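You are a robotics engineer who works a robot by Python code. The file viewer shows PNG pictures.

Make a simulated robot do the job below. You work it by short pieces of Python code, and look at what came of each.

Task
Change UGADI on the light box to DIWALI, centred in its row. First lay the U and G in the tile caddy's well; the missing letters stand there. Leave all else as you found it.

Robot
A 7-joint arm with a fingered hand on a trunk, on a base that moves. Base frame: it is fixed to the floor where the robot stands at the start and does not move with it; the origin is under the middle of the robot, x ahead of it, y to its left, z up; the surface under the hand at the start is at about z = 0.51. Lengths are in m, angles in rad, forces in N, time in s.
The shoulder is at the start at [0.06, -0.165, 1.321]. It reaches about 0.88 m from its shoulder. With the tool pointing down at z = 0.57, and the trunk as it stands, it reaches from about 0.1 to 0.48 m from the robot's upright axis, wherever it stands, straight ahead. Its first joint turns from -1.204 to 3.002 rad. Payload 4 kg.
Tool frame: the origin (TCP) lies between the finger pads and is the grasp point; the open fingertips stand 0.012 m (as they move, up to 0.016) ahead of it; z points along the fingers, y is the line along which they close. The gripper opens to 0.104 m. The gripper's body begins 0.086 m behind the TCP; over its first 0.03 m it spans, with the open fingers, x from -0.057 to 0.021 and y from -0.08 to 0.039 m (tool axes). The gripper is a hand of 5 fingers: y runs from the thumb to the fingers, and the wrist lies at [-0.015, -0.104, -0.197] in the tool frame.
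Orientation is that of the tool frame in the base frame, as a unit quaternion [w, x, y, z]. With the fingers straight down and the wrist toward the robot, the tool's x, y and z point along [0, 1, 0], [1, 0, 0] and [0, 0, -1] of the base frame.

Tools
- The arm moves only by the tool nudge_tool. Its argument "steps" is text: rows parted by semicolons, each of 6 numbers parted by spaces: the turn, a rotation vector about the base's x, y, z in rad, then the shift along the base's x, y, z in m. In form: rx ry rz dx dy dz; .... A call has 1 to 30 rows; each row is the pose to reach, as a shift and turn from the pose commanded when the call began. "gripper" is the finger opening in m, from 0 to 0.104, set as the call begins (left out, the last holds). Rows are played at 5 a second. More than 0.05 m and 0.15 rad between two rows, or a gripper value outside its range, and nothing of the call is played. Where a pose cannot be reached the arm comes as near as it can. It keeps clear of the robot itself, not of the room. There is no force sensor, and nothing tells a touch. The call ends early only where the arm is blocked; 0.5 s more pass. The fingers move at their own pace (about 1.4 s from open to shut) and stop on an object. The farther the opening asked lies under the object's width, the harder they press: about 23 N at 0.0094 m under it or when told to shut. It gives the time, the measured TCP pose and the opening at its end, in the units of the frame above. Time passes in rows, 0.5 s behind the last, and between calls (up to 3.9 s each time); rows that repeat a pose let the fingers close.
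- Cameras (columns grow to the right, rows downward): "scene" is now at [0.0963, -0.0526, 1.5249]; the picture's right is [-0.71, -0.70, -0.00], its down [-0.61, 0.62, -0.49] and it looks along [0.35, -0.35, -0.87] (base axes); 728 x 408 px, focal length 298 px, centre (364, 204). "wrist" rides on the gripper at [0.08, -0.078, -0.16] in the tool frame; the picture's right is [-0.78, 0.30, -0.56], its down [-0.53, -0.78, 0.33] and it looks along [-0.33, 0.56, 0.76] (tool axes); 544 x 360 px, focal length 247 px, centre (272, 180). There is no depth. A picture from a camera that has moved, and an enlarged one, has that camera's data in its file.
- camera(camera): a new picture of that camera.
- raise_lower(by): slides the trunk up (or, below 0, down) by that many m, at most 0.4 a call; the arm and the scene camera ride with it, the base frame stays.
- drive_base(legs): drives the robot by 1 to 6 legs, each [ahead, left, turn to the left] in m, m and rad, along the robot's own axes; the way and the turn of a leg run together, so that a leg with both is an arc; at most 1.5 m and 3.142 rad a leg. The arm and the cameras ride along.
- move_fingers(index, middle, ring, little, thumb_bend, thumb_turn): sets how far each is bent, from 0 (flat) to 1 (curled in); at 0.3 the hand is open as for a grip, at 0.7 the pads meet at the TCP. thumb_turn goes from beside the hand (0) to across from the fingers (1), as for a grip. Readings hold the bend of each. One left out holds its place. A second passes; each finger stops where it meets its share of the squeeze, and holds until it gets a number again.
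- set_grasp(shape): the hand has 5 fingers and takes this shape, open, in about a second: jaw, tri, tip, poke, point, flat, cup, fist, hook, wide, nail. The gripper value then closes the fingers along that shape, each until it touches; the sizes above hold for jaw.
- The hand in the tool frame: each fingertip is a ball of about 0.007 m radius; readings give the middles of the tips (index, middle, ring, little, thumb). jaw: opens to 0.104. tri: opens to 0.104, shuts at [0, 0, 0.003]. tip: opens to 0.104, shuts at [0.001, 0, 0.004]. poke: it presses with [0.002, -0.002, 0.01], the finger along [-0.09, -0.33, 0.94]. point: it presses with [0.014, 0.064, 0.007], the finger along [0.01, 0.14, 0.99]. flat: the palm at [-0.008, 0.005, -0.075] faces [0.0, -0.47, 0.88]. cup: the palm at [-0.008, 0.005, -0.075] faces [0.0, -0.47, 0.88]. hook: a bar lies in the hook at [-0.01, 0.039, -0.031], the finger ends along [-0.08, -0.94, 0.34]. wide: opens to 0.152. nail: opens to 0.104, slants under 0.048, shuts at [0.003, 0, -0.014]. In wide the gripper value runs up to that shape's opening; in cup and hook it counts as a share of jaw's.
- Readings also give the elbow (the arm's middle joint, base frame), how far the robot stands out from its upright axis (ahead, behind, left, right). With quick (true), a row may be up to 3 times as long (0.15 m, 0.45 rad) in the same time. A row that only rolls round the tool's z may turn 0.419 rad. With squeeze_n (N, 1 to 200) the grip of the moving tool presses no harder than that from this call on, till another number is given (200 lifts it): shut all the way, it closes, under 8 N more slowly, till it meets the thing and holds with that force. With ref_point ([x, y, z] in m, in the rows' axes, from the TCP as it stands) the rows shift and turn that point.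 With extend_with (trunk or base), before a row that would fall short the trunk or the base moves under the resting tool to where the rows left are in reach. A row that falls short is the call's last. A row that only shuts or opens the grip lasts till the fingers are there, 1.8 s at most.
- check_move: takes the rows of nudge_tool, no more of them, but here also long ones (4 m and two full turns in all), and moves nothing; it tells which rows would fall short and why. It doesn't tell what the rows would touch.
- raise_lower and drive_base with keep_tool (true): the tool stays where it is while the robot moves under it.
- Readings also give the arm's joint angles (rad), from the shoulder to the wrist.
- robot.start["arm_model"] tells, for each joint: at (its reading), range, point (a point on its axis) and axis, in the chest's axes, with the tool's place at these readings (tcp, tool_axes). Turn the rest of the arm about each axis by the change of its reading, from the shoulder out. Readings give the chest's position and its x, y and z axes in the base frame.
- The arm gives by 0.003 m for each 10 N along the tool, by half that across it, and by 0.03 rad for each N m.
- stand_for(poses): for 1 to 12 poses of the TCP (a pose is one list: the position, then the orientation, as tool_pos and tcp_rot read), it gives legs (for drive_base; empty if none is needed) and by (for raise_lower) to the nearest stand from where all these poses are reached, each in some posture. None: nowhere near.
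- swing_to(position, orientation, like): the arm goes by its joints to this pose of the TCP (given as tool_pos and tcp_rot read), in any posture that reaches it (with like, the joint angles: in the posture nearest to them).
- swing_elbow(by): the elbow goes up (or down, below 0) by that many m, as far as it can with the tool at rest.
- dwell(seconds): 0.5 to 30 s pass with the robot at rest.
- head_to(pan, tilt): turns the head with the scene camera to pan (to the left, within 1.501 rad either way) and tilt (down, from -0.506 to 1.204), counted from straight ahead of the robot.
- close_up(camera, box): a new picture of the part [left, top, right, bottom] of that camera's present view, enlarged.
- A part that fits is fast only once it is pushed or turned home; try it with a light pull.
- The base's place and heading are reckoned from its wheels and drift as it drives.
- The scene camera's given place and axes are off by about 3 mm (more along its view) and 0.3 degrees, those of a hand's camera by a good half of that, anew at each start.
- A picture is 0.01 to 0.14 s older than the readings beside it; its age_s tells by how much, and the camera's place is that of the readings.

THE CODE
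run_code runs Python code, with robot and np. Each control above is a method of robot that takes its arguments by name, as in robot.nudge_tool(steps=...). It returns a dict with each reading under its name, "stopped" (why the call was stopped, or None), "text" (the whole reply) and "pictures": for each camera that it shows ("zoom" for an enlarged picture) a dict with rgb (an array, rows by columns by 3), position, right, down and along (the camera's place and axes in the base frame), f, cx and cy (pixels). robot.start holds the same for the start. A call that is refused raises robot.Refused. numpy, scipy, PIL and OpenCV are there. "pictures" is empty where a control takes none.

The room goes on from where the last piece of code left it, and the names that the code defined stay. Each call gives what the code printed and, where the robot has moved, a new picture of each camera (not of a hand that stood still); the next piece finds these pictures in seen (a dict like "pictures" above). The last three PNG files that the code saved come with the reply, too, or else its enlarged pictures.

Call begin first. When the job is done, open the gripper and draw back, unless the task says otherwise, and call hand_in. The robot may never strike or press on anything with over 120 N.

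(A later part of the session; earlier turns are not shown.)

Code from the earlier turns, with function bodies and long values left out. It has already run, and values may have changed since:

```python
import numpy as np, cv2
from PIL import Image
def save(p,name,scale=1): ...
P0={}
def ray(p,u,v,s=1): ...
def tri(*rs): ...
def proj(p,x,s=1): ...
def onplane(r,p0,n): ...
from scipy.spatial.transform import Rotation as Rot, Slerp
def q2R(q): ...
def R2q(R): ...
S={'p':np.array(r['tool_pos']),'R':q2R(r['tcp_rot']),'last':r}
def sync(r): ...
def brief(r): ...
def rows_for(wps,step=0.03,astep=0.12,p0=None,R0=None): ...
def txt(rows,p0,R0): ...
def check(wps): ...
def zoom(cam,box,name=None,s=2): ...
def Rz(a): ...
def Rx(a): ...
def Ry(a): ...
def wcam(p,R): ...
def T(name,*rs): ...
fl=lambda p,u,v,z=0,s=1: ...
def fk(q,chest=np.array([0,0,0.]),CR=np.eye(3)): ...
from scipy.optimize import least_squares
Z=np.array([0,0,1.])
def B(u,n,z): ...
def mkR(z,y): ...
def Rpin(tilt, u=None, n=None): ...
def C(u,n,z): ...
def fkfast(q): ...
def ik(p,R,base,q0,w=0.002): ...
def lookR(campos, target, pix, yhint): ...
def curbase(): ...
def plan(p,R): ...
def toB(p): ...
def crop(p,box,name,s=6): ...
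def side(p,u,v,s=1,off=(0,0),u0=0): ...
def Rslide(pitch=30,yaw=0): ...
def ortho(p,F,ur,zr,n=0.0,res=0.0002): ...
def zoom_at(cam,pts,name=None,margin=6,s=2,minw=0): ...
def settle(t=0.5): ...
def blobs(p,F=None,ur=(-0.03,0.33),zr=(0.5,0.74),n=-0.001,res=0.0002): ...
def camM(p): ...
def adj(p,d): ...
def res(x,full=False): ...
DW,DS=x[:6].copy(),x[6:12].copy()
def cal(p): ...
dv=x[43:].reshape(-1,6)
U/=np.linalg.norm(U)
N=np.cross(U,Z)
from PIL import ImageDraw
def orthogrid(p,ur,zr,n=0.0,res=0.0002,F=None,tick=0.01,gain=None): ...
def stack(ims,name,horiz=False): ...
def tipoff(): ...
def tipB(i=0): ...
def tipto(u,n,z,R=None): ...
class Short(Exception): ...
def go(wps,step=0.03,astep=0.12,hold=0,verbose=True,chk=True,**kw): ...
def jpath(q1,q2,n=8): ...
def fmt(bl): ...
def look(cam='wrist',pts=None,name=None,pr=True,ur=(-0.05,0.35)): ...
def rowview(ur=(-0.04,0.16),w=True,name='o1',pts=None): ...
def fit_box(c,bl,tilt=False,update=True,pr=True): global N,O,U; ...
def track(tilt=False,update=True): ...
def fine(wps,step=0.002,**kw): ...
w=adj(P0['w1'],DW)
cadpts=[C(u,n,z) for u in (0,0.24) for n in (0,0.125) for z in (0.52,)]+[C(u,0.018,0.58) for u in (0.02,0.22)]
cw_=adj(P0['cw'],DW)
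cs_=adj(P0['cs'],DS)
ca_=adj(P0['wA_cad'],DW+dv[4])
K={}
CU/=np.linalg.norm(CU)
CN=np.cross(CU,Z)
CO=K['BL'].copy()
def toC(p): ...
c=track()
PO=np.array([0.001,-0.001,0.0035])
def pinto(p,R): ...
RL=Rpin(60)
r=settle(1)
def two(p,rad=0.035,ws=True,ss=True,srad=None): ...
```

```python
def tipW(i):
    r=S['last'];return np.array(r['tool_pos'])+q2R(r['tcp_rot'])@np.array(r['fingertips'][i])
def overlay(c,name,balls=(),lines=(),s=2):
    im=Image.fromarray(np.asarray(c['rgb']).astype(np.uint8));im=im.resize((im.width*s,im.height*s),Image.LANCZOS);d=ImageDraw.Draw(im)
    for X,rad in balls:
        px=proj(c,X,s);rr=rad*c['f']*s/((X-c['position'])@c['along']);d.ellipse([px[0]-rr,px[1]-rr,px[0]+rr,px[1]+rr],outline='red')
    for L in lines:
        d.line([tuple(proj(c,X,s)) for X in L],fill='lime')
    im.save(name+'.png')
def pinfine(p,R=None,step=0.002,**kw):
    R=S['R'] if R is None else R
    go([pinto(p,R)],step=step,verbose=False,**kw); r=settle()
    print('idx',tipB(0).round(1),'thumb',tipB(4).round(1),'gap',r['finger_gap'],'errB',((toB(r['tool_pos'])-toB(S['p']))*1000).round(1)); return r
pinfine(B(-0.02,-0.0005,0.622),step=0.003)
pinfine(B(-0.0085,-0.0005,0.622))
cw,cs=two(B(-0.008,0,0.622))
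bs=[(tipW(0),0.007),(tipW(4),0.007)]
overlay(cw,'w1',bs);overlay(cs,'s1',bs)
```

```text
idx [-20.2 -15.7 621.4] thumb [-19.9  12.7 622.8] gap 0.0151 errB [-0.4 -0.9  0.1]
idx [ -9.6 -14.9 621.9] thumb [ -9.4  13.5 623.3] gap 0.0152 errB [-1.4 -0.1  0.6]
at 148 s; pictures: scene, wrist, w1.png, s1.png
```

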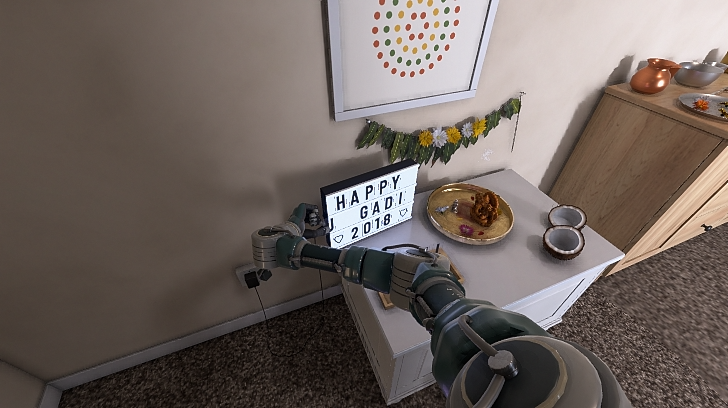

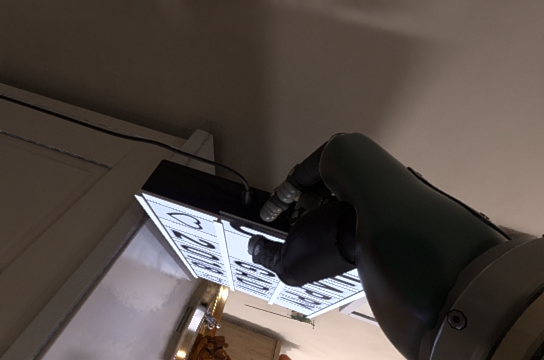

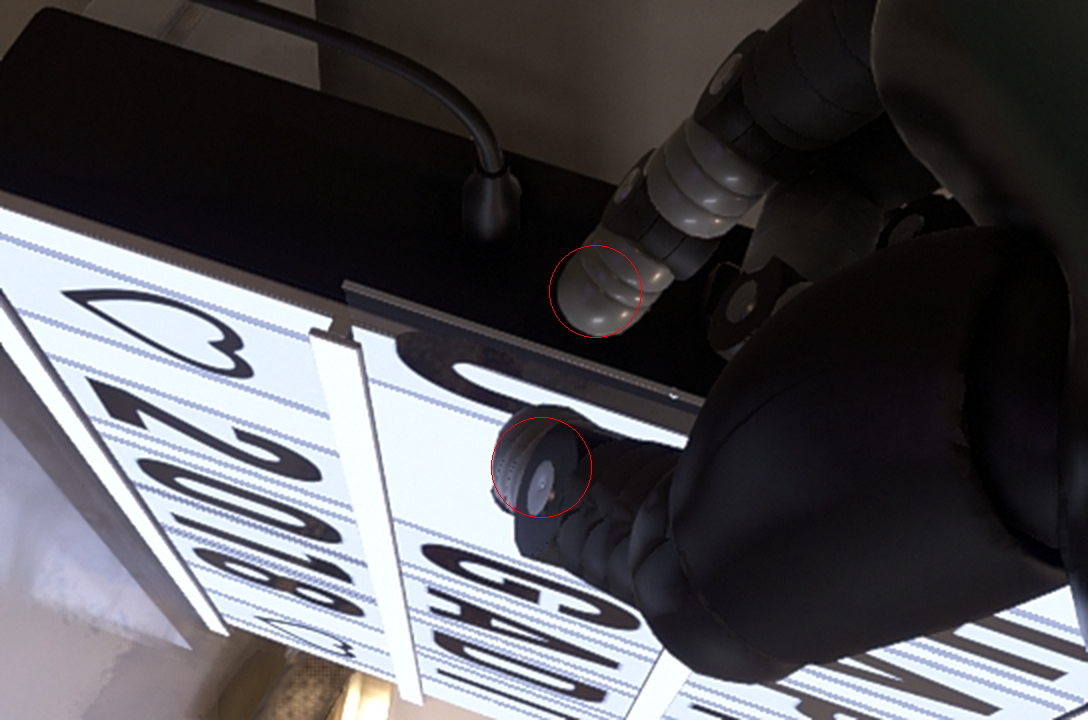

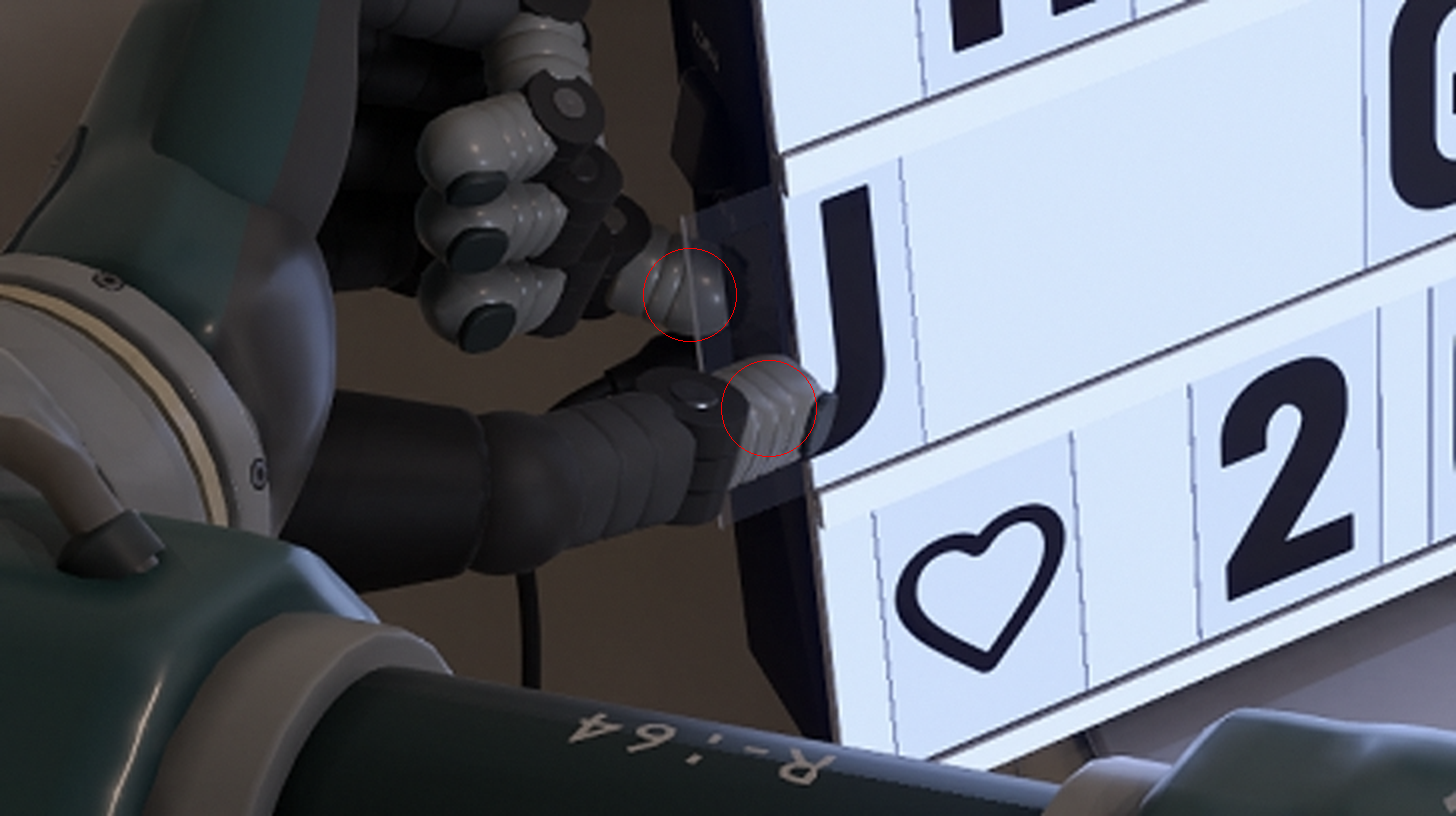

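```python
pinfine(B(-0.0073,-0.0005,0.622))
r=go([(S['p'],None)],gripper=0.0,squeeze_n=6,hold=6,verbose=False); r=settle(1)
print(r['finger_gap'],r['bend'],r['fingertips'],tipB(0),tipB(4))
c=track(update=False)
cw,cs=two(B(-0.004,0,0.622),0.03)
```

```text
idx [ -6.  -15.6 620.9] thumb [ -7.3  13.5 621.4] gap 0.0148 errB [-0.5 -0.1 -1.3]
0.0 [0.7, 1.0, 1.0, 1.0, 0.7, 1.0] [[0.0023, 0.0037, 0.0043], [-0.0091, -0.0032, -0.0582], [-0.0257, -0.0039, -0.0647], [-0.0373, -0.0062, -0.0704], [0.0002, -0.008, 0.0032]] [ -7.3948  -6.9252 619.4622] [ -7.339    4.7758 621.8274]
box: n=9 du 2.1 dnL -0.2 dnR -0.1 tilt(mm at row) 0.0 rms 0.09 | total L [ 4.4 -2.4] R [-0.3 -1.3]
mid (116.8,620.7,909) (159.1,620.1,806) (204.5,620.2,979) (248.2,620.3,435)
at 152 s; pictures: scene, wrist, w1.png, s1.png
```

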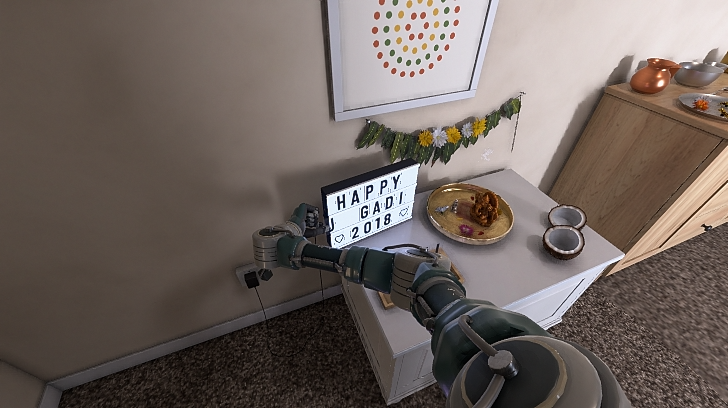

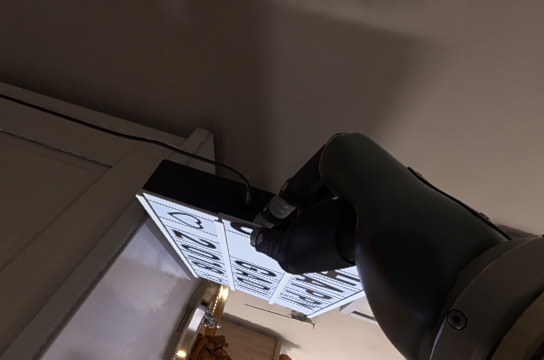

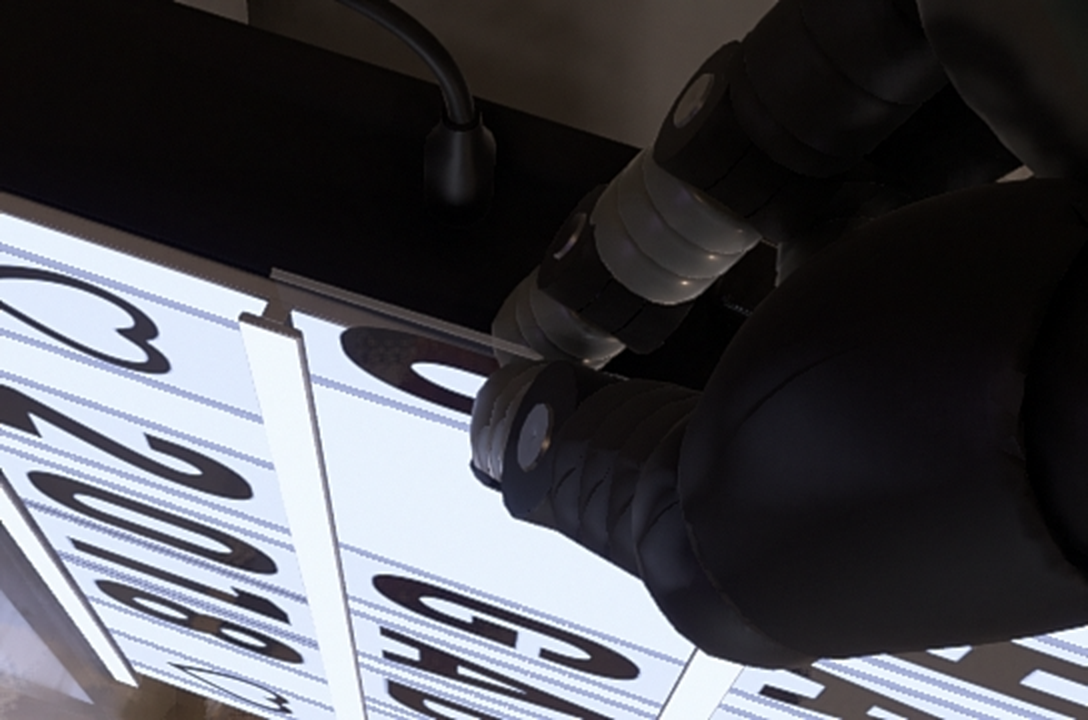

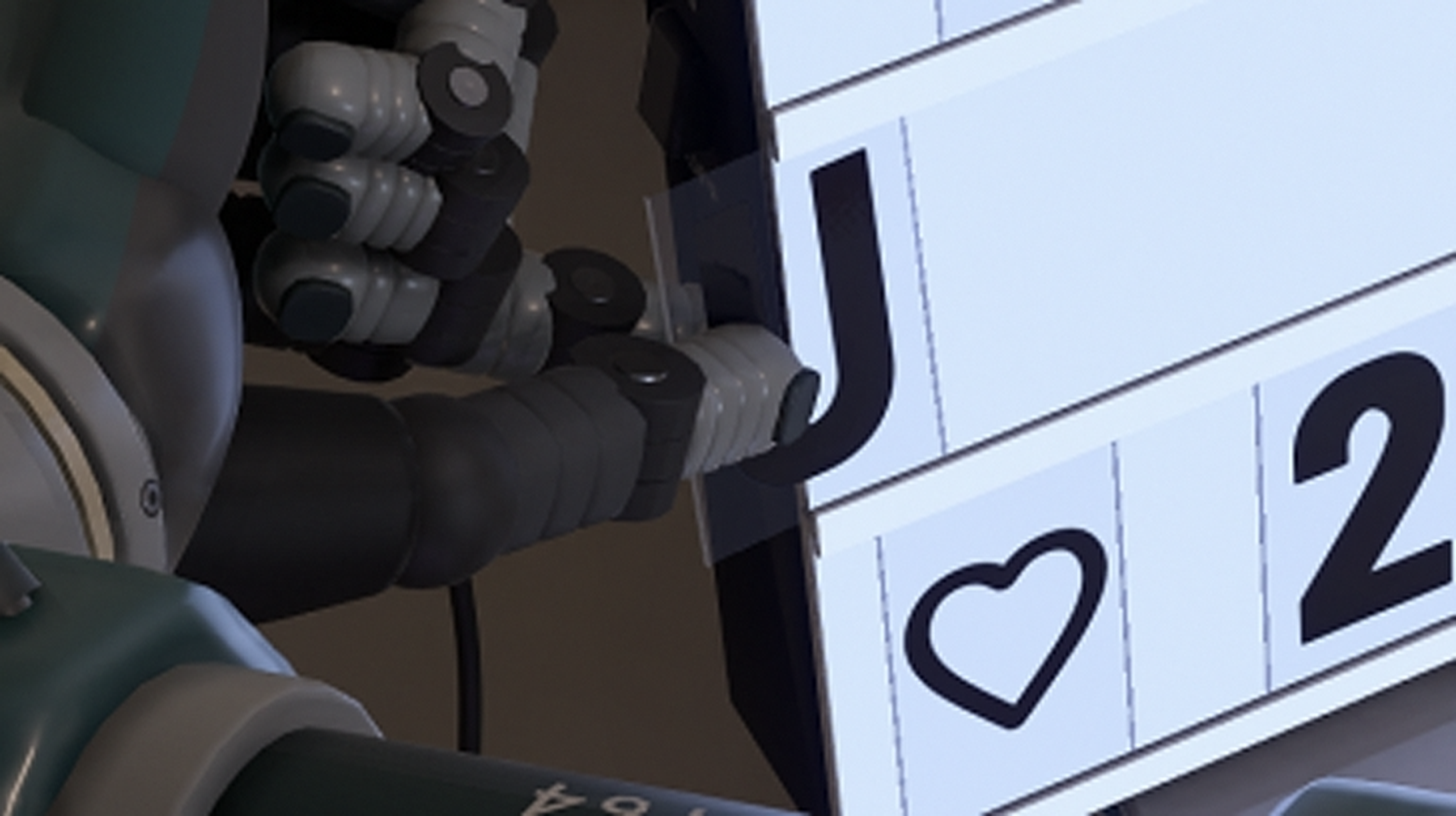

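```python
p0=S['p'].copy()
go([(p0-0.010*U,None)],step=0.002,verbose=False);settle()
c=track(update=False)
cw,cs=two(B(-0.01,0,0.622),0.03,ws=False)
go([(p0-0.035*U,None)],step=0.002,verbose=False);r=settle()
c=track()
print(r['finger_gap'],r['fingertips'])
cw=adj(zoom_at('wrist',[B(u,0,z) for u in (-0.055,0.0) for z in (0.58,0.66)],'w2'),DW)
cs=adj(zoom_at('scene',[B(u,0,z) for u in (-0.07,0.02) for z in (0.58,0.66)],'s2'),DS)
```

```text
box: n=9 du 2.1 dnL -0.1 dnR -0.1 tilt(mm at row) 0.0 rms 0.09 | total L [ 4.3 -2.4] R [-0.3 -1.3]
mid (116.7,620.6,906) (159.2,620.1,808) (204.5,620.2,978) (248.2,620.2,435)
Traceback (most recent call last):
  File "code45", line 4, in <module>
    cw,cs=two(B(-0.01,0,0.622),0.03,ws=False)
    ^^^^^
ValueError: not enough values to unpack (expected 2, got 1)
at 154 s; pictures: scene, wrist, s1.png
```

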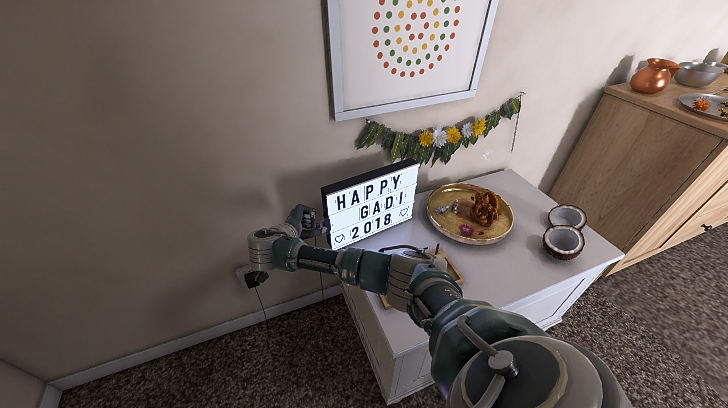

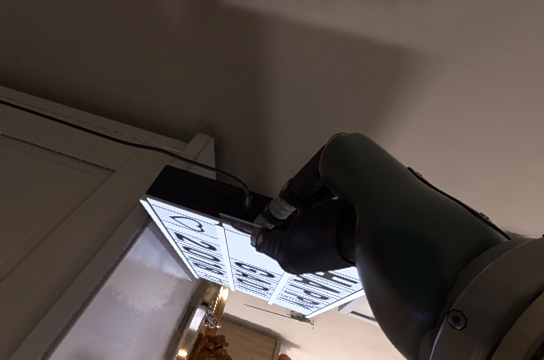

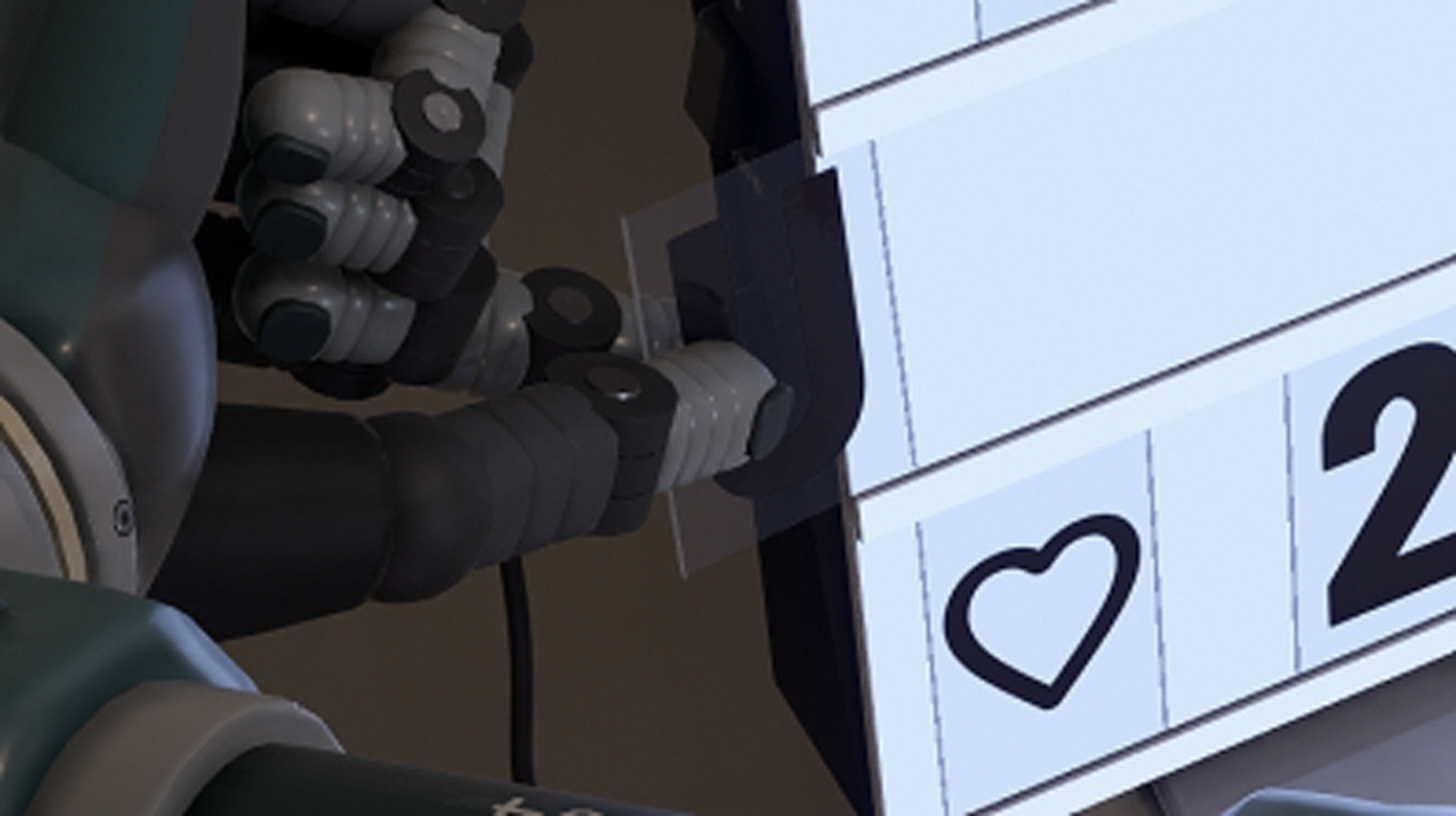

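```python
go([(p0-0.035*U,None)],step=0.002,verbose=False);r=settle()
c=track()
print(r['finger_gap'],r['fingertips'])
cw=adj(zoom_at('wrist',[B(u,0,z) for u in (-0.055,0.0) for z in (0.58,0.66)],'w2'),DW)
cs=adj(zoom_at('scene',[B(u,0,z) for u in (-0.07,0.02) for z in (0.58,0.66)],'s2'),DS)
```

```text
box: n=9 du 2.1 dnL -0.3 dnR -0.2 tilt(mm at row) 0.0 rms 0.10 | total L [ 4.4 -2.4] R [-0.2 -1.3]
mid (114.6,620.5,909) (157.2,619.9,807) (202.5,620.2,977) (246.2,620.2,435)
0.0 [[0.0018, 0.003, 0.0036], [-0.0091, -0.0032, -0.0582], [-0.0257, -0.0039, -0.0647], [-0.0373, -0.0062, -0.0704], [0.0002, -0.008, 0.0032]]
at 158 s; pictures: scene, wrist, w2.png, s2.png
```

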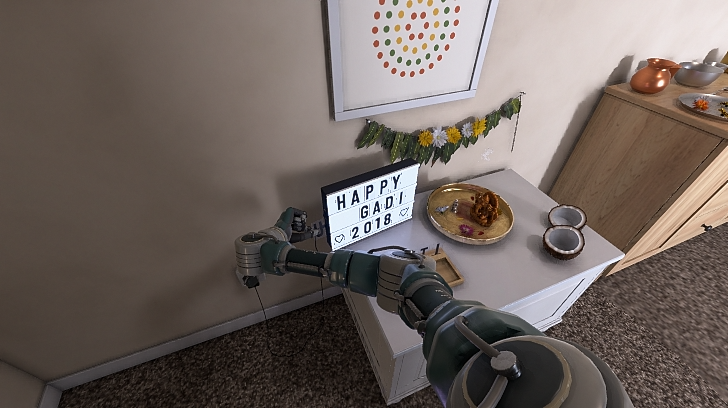

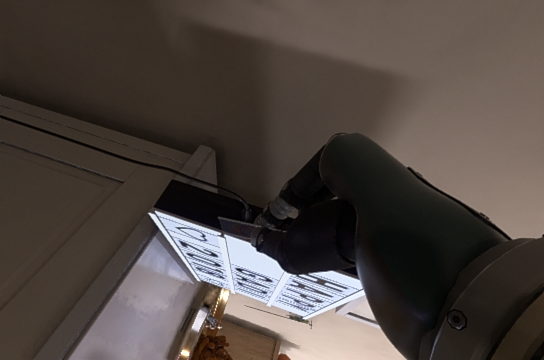

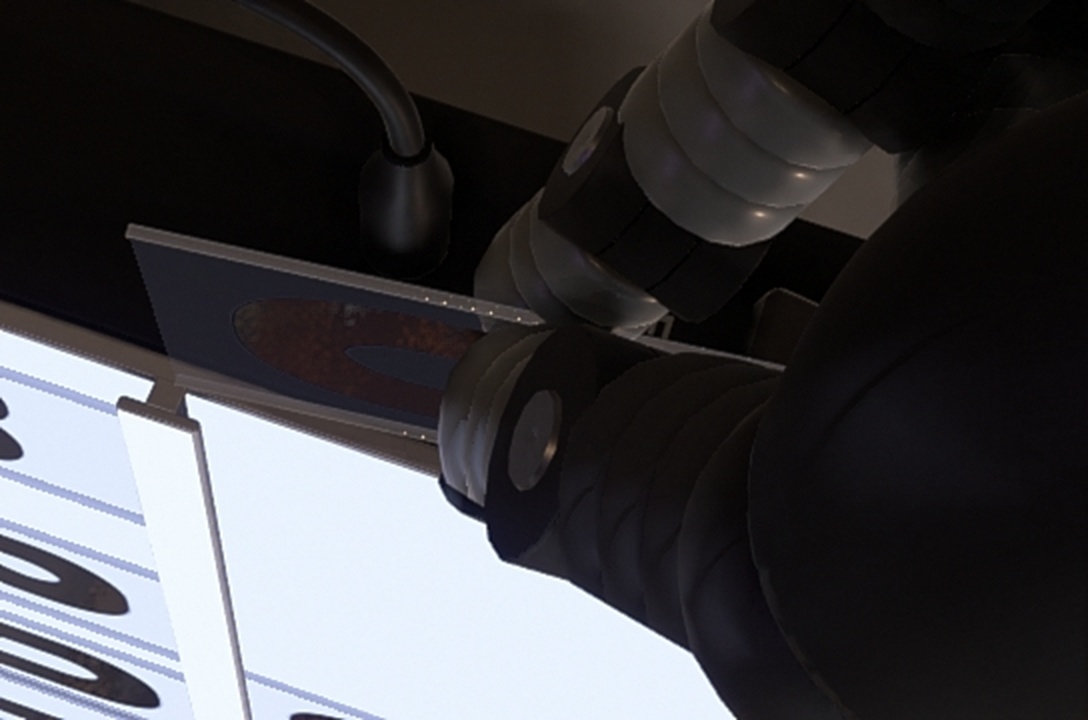

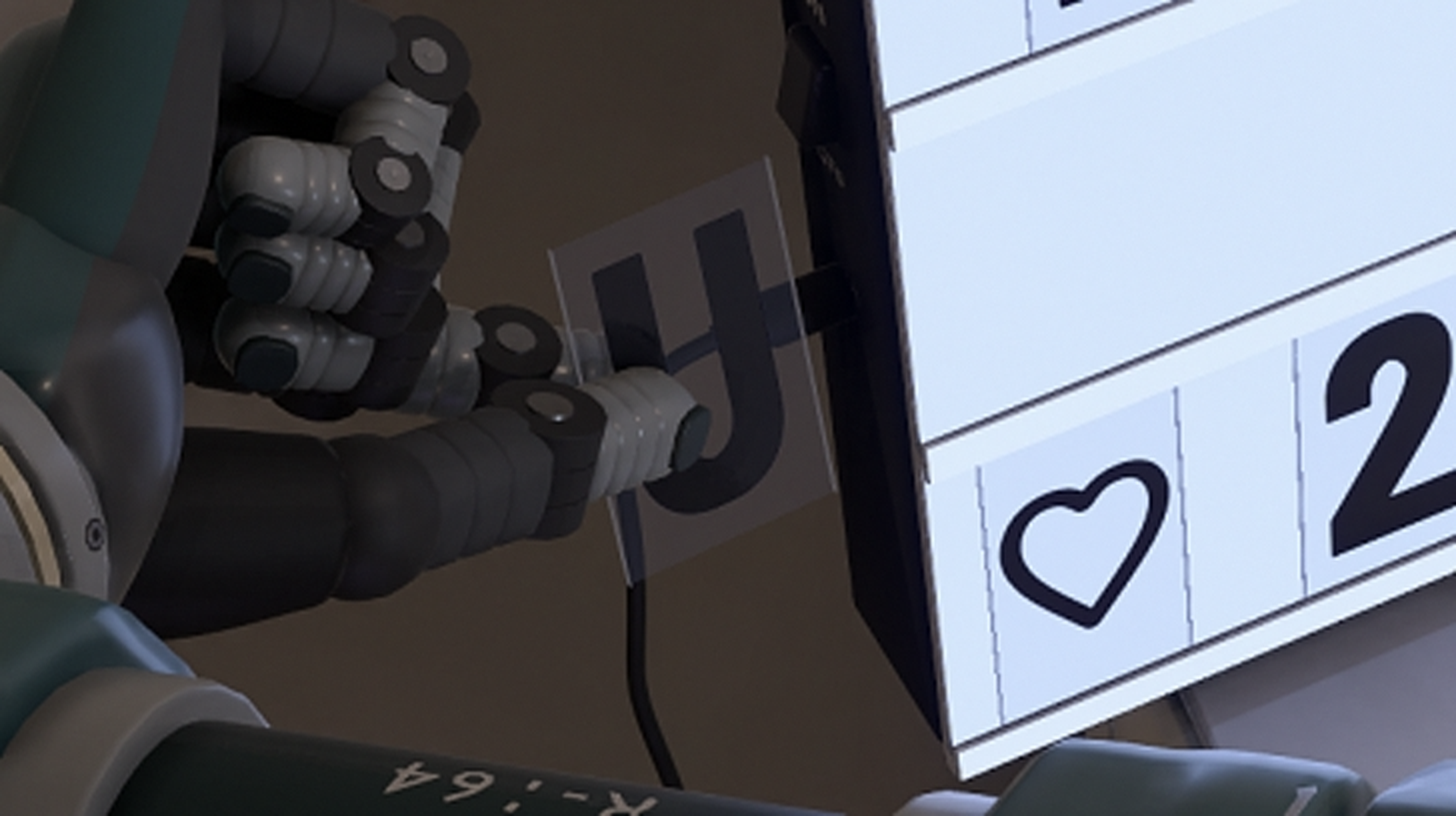

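```python
TW,TH=0.034,0.067
COR={'TL':(-1,1),'TR':(1,1),'BR':(1,-1),'BL':(-1,-1)}
def tcorner(c,R,k,dn=0): a,b=COR[k]; return c+R@np.array([a*TW/2,dn,b*TH/2])
def Rtile(u,n): return np.column_stack([u,-n,Z])   # columns: right, back, up
def fit_tile(obs,c0,R0,s=2,prior=0.0,pr=True):
    # obs: (camera, 'TL', (px,py)) corner, or (camera, ('TL','BL'), (px,py)) point on an edge
    def f(x):
        c=c0+x[:3];R=Rot.from_rotvec(x[3:]).as_matrix()@R0;e=[]
        for cam,k,px in obs:
            px=np.array(px)/s; sc_=np.linalg.norm(c-cam['position'])/cam['f']*1000
            if isinstance(k,str): e+=list((proj(cam,tcorner(c,R,k))-px)*sc_)
            else:
                a,b=[proj(cam,tcorner(c,R,j)) for j in k];d=(b-a)/np.linalg.norm(b-a);e.append((d[0]*(px-a)[1]-d[1]*(px-a)[0])*sc_)
        return np.r_[e,prior*x[3:],1e-3*x]
    r=least_squares(f,np.zeros(6),x_scale=[1e-3]*3+[0.02]*3);c=c0+r.x[:3];R=Rot.from_rotvec(r.x[3:]).as_matrix()@R0
    if pr: print('fit res',r.fun[:-9].round(2))
    return c,R
def showtile(c,R,F=None,ax=None):
    F=F or toB; ax=ax or (U,N)
    for k in COR: print(' ',k,(F(tcorner(c,R,k))*1000).round(1),end='')
    rv=Rot.from_matrix(R@Rtile(*ax).T).as_rotvec(); print('\n  rot about u,n,z deg',np.degrees([rv@ax[0],rv@ax[1],rv[2]]).round(2))
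tc,tR=fit_tile([(cs,'TL',(551,251)),(cs,'TR',(769,157)),(cs,'BR',(836,491)),(cs,'BL',(630,586)),(cw,'BL',(128,231)),(cw,'BR',(175,380)),(cw,('TL','BL'),(780,366))],B(-0.035,0,0.62),Rtile(U,N))
showtile(tc,tR)
def inhand(tc,tR):
    S['hc']=S['R'].T@(tc-S['p']);S['hR']=S['R'].T@tR; print('in hand',S['hc'],'\n',S['hR'])
def tileto(c,R):
    Rt=R@S['hR'].T; return (c-Rt@S['hc'],Rt)
inhand(tc,tR)
def laypose(cu,g,h,cn=0.077):
    g=np.radians(g);tu=-CU*np.cos(g)-Z*np.sin(g);up=CN;R=np.column_stack([tu,np.cross(up,tu),up])
    return C(cu,cn,0.5127+h)-tu*TW/2,R
c_,R_=laypose(0.05,45,0.001);p,R=tileto(c_,R_);print(toC(p),R);plan(p,R)
hand=np.array([[0.012,0.045,-0.085],[-0.058,0.04,-0.085],[0.005,0.035,-0.04],[-0.04,0.03,-0.04],[0.003,0.011,0.01],[0.003,0.02,-0.012],[-0.015,-0.104,-0.197],[0.08,-0.078,-0.16]])
print([toC(p+R@h).round(3) for h in hand])
```

```text
fit res [-0.24 -0.52 -0.4  -0.12 -0.1  -0.13  0.   -0.61 -0.61 -0.28 -0.53  0.22
  0.77]
  TL [-50.6  -1.3 655. ]  TR [-16.6  -2.2 656. ]  BR [-14.5   4.1 589.4]  BL [-48.5   5.  588.4]
  rot about u,n,z deg [-5.42  1.75  1.54]
in hand [-0.0051 -0.0026  0.0136] 
 [[-0.5248  0.0946 -0.8459]
 [ 0.028   0.9952  0.094 ]
 [ 0.8507  0.0256 -0.525 ]]
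[0.074  0.0801 0.5338] [[ 0.6076 -0.3536  0.7112]
 [-0.7337 -0.5928  0.332 ]
 [ 0.3042 -0.7235 -0.6197]]
ik [ 0.07 -0.02  1.01  1.82  0.19 -1.57  1.42] 0.0 elb [ 0.096 -0.174  0.66 ] wr [ 0.258 -0.442  0.727]
[array([0.16 , 0.119, 0.558]), array([0.126, 0.178, 0.54 ]), array([0.123, 0.1  , 0.535]), array([0.1  , 0.138, 0.525]), array([0.077, 0.073, 0.521]), array([0.096, 0.086, 0.528]), array([0.111, 0.186, 0.727]), array([0.149, 0.089, 0.714])]
at 158 s; pictures: none, as the robot has not moved
```

```python
HS={'iTip':(0.002,0.004,0.004,.008),'iDIP':(0.003,0.016,-0.012,.009),'iPIP':(0.005,0.026,-0.036,.010),'iMCP':(0.008,0.024,-0.075,.016),
'mPIP':(-0.01,0.01,-0.026,.011),'rPIP':(-0.026,0.008,-0.03,.011),'lPIP':(-0.04,0.005,-0.04,.01),'lMCP':(-0.044,0.022,-0.08,.015),'mMCP':(-0.015,0.026,-0.075,.015),
'tTip':(0,-0.007,0.003,.008),'tIP':(0.003,-0.022,-0.012,.011),'tMCP':(0.005,-0.036,-0.045,.015),'tBase':(0.0,-0.035,-0.09,.022),'palm':(-0.02,-0.02,-0.12,.04),'wrist':(-0.015,-0.104,-0.197,.065),'cam':(0.083,-0.082,-0.168,.03)}
def sdbox(p,lo,hi):
    lo=np.array(lo);hi=np.array(hi);q=np.abs(p-(lo+hi)/2)-(hi-lo)/2
    return np.linalg.norm(np.maximum(q,0))+min(q.max(),0)
SLOT={'L':0.0286,'N':0.0736,'W':0.1186,'T':0.1636,'I':0.2086}
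STAND=dict(SLOT)
PLATE=np.array([0.42,-0.845,0.0])
def obst(p):
    c=toC(p);b=toB(p)
    d={'table':sdbox(c,(-0.06,-0.26,0),(0.8,0.25,0.5076)),'floor':sdbox(c,(0,0,0.5),(0.238,0.124,0.5127)),'back':sdbox(c,(0,0,0.5),(0.238,0.037,0.5276)),'front':sdbox(c,(0,0.117,0.5),(0.238,0.124,0.5276)),
       'left':sdbox(c,(0,0,0.5),(0.0095,0.124,0.5276)),'right':sdbox(c,(0.229,0,0.5),(0.238,0.124,0.5276)),'box':sdbox(b,(0.0008,-0.043,0.5076),(0.301,0.0027,0.731)),'wall':c[1]+0.27}
    for k,u in STAND.items(): d['tile'+k]=sdbox(c,(u-0.017,0.017,0.51),(u+0.017,0.0205,0.583))
    rr=np.linalg.norm((p-PLATE)[:2])
    d['plate']=np.hypot(max(rr-0.15,0),max(p[2]-0.535,0));d['idol']=np.hypot(max(np.linalg.norm((p-IDOL)[:2])-0.05,0),max(p[2]-0.62,0))
    return d
IDOL=np.array([0.385,-0.87,0])
def clear(p,R,n=4,skip=()):
    out=[]
    for k,h in HS.items():
        for o,d in obst(p+R@np.array(h[:3])).items():
            if o not in skip: out.append((round((d-h[3])*1000,1),k,o))
    out.sort();return [(float(a),b,c) for a,b,c in out[:n]]
def laypose(cu,g,h,cn=0.077,roll=0):
    g=np.radians(g);tu=-CU*np.cos(g)-Z*np.sin(g);up=CN;R=np.column_stack([tu,np.cross(up,tu),up])
    R=R@Ry(np.radians(roll))
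    low=min(tcorner(np.zeros(3),R,k)[2] for k in COR)
    c=C(cu,cn,0)-tu*TW/2;c[2]=0.5127+h-low
    return c,R
for g in (45,55,62):
    for roll in (0,-10,10):
        p,R=tileto(*laypose(0.05,g,0.001,roll=roll));print(g,roll,toC(p).round(3),clear(p,R))
```

```text
45 0 [0.074 0.08  0.534] [(0.1, 'rPIP', 'front'), (7.4, 'mPIP', 'front'), (8.4, 'iTip', 'floor'), (8.9, 'iDIP', 'floor')]
45 -10 [0.074 0.078 0.538] [(9.2, 'rPIP', 'front'), (12.1, 'iTip', 'floor'), (13.6, 'iDIP', 'floor'), (16.2, 'mPIP', 'front')]
45 10 [0.073 0.083 0.537] [(-1.3, 'rPIP', 'front'), (4.3, 'mPIP', 'front'), (7.1, 'iPIP', 'front'), (9.2, 'lPIP', 'front')]
55 0 [0.07  0.08  0.538] [(5.9, 'rPIP', 'front'), (12.4, 'mPIP', 'front'), (12.5, 'iTip', 'floor'), (13.5, 'lPIP', 'front')]
55 -10 [0.07  0.078 0.543] [(16.3, 'rPIP', 'front'), (16.9, 'iTip', 'floor'), (21.6, 'iDIP', 'floor'), (22.0, 'iTip', 'table')]
55 10 [0.07  0.083 0.542] [(4.2, 'rPIP', 'front'), (10.3, 'mPIP', 'front'), (12.4, 'lPIP', 'front'), (16.2, 'iPIP', 'front')]
62 0 [0.067 0.08  0.54 ] [(9.4, 'rPIP', 'front'), (15.1, 'iTip', 'floor'), (15.9, 'mPIP', 'front'), (16.3, 'lPIP', 'front')]
62 -10 [0.067 0.078 0.545] [(19.8, 'iTip', 'floor'), (20.6, 'rPIP', 'front'), (24.9, 'iTip', 'table'), (25.3, 'tTip', 'floor')]
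62 10 [0.067 0.083 0.544] [(7.6, 'rPIP', 'front'), (14.2, 'mPIP', 'front'), (14.6, 'lPIP', 'front'), (19.9, 'iTip', 'floor')]
at 158 s; pictures: none, as the robot has not moved
```

```python
def pathclear(wps,skip=()):
    rows=rows_for(wps,0.02,0.1);w=[]
    for p,R in rows: w+=clear(p,R,1,skip)
    w.sort();print('path clear',w[0]);return w[0][0]
lp,lR=tileto(*laypose(0.05,52,0.001,roll=-6));print(clear(lp,lR));plan(lp,lR)
wps=[(B(-0.08,0.03,0.65),None),(B(-0.05,0.13,0.68),None),(lp+[0,0,0.12],lR),(lp+[0,0,0.03],lR)]
if pathclear(wps)>8:
    r=go(wps,step=0.02,astep=0.1);settle()
    cw,cs=two(S['p']+S['R']@S['hc'],0.04,srad=0.06)
    tc,tR=S['p']+S['R']@S['hc'],S['R']@S['hR']
    L=[[tcorner(tc,tR,k) for k in ('TL','TR','BR','BL','TL')]]
    overlay(cw,'w1',lines=L);overlay(cs,'s1',lines=L)
```

```text
[(10.3, 'rPIP', 'front'), (13.9, 'iTip', 'floor'), (16.7, 'mPIP', 'front'), (17.3, 'iDIP', 'floor')]
ik [ 0.07  0.01  0.92  1.84  0.06 -1.62  1.41] 0.0 elb [ 0.099 -0.183  0.661] wr [ 0.284 -0.431  0.744]
path clear (40.3, 'rPIP', 'front')
t 166.8 pos [0.3729, -0.4485, 0.5693] q [-0.268, 0.88, -0.301, 0.251] gap 0.0 J [0.154, -0.016, 0.962, 1.918, -0.017, -1.724, 1.347] elb [0.1218, -0.1748, 0.6627] stop None
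  errB [ 0.3326  0.0213 -0.1876] aerr 0.0068
at 167 s; pictures: scene, wrist, w1.png, s1.png
```

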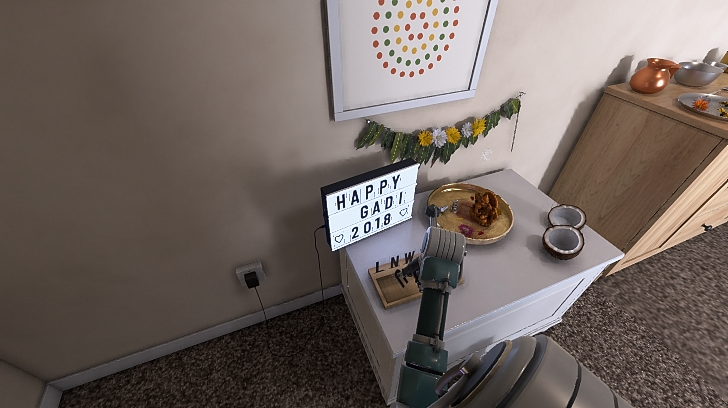

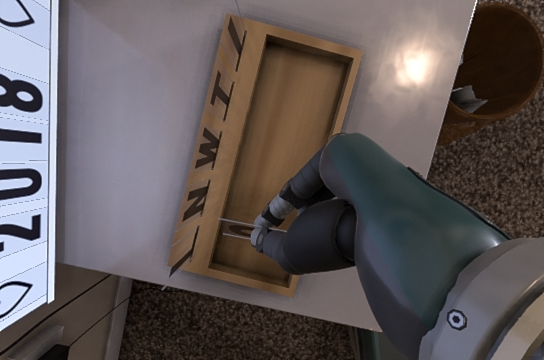

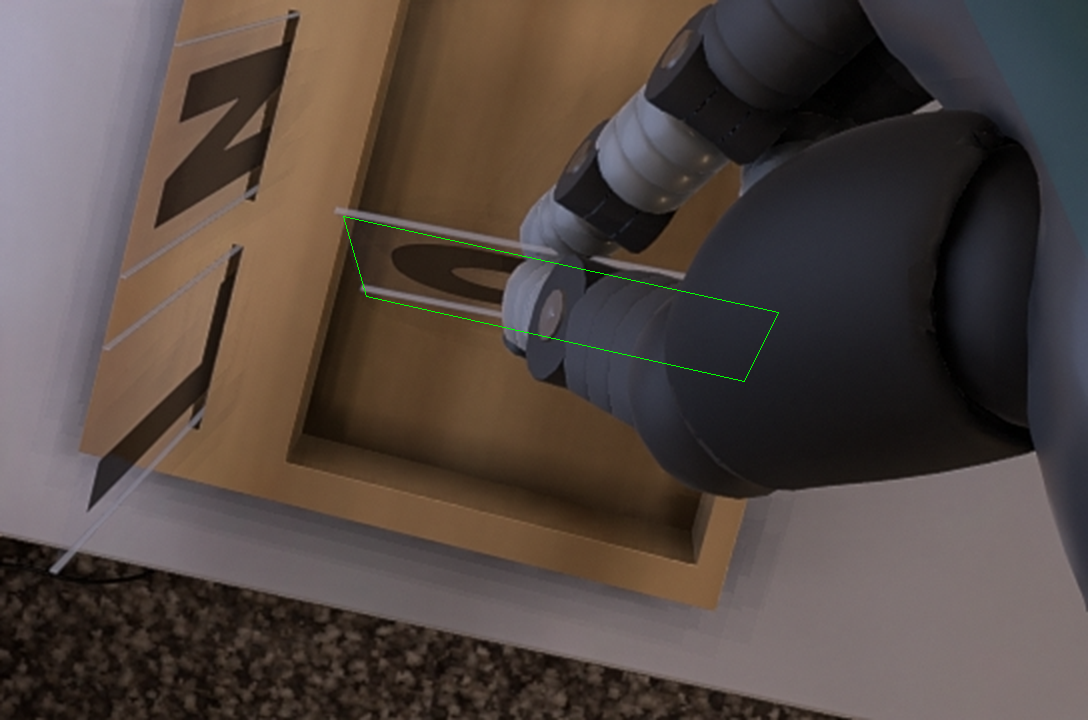

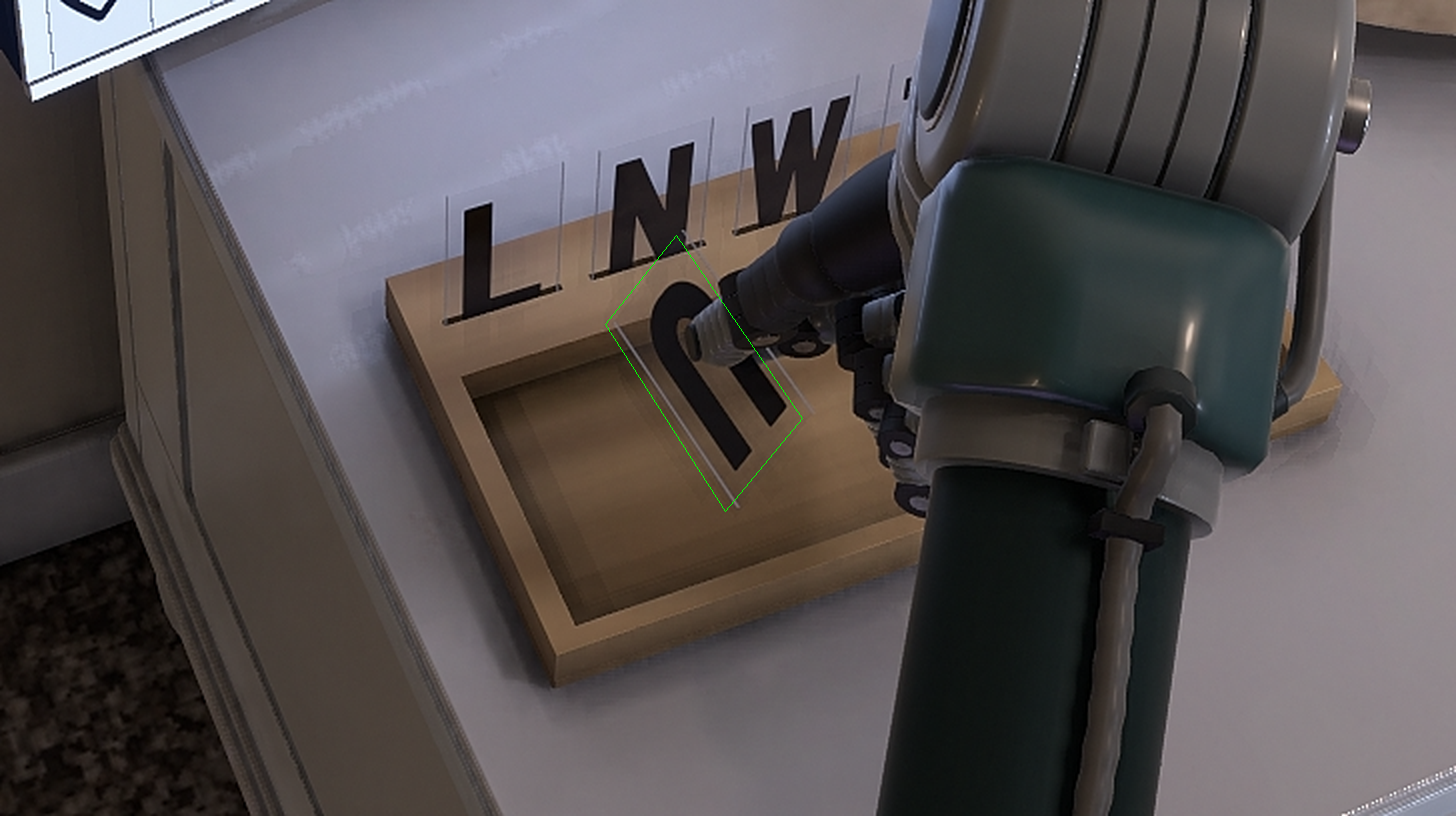

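```python
go([(lp+[0,0,0.008],lR)],step=0.006,verbose=False)
go([(lp-[0,0,0.0005],lR)],step=0.002);settle()
cs,=two(C(0.07,0.077,0.52),0.06,ws=False);save(cs,'s0.png',2)
go([(S['p'],None)],gripper=0.008,hold=4,verbose=False);r=settle();print(r['finger_gap'])
cw,cs=two(C(0.07,0.077,0.52),0.05,srad=0.06)
```

```text
t 170.0 pos [0.3733, -0.4483, 0.5395] q [-0.272, 0.878, -0.301, 0.252] gap 0.0 J [0.087, -0.002, 0.925, 1.85, 0.042, -1.63, 1.403] elb [0.1019, -0.1806, 0.6619] stop None
  errB [ 0.0458 -0.3218  0.5124] aerr 0.0054
0.0013
at 178 s; pictures: scene, wrist, s0.png, w1.png, s1.png
```

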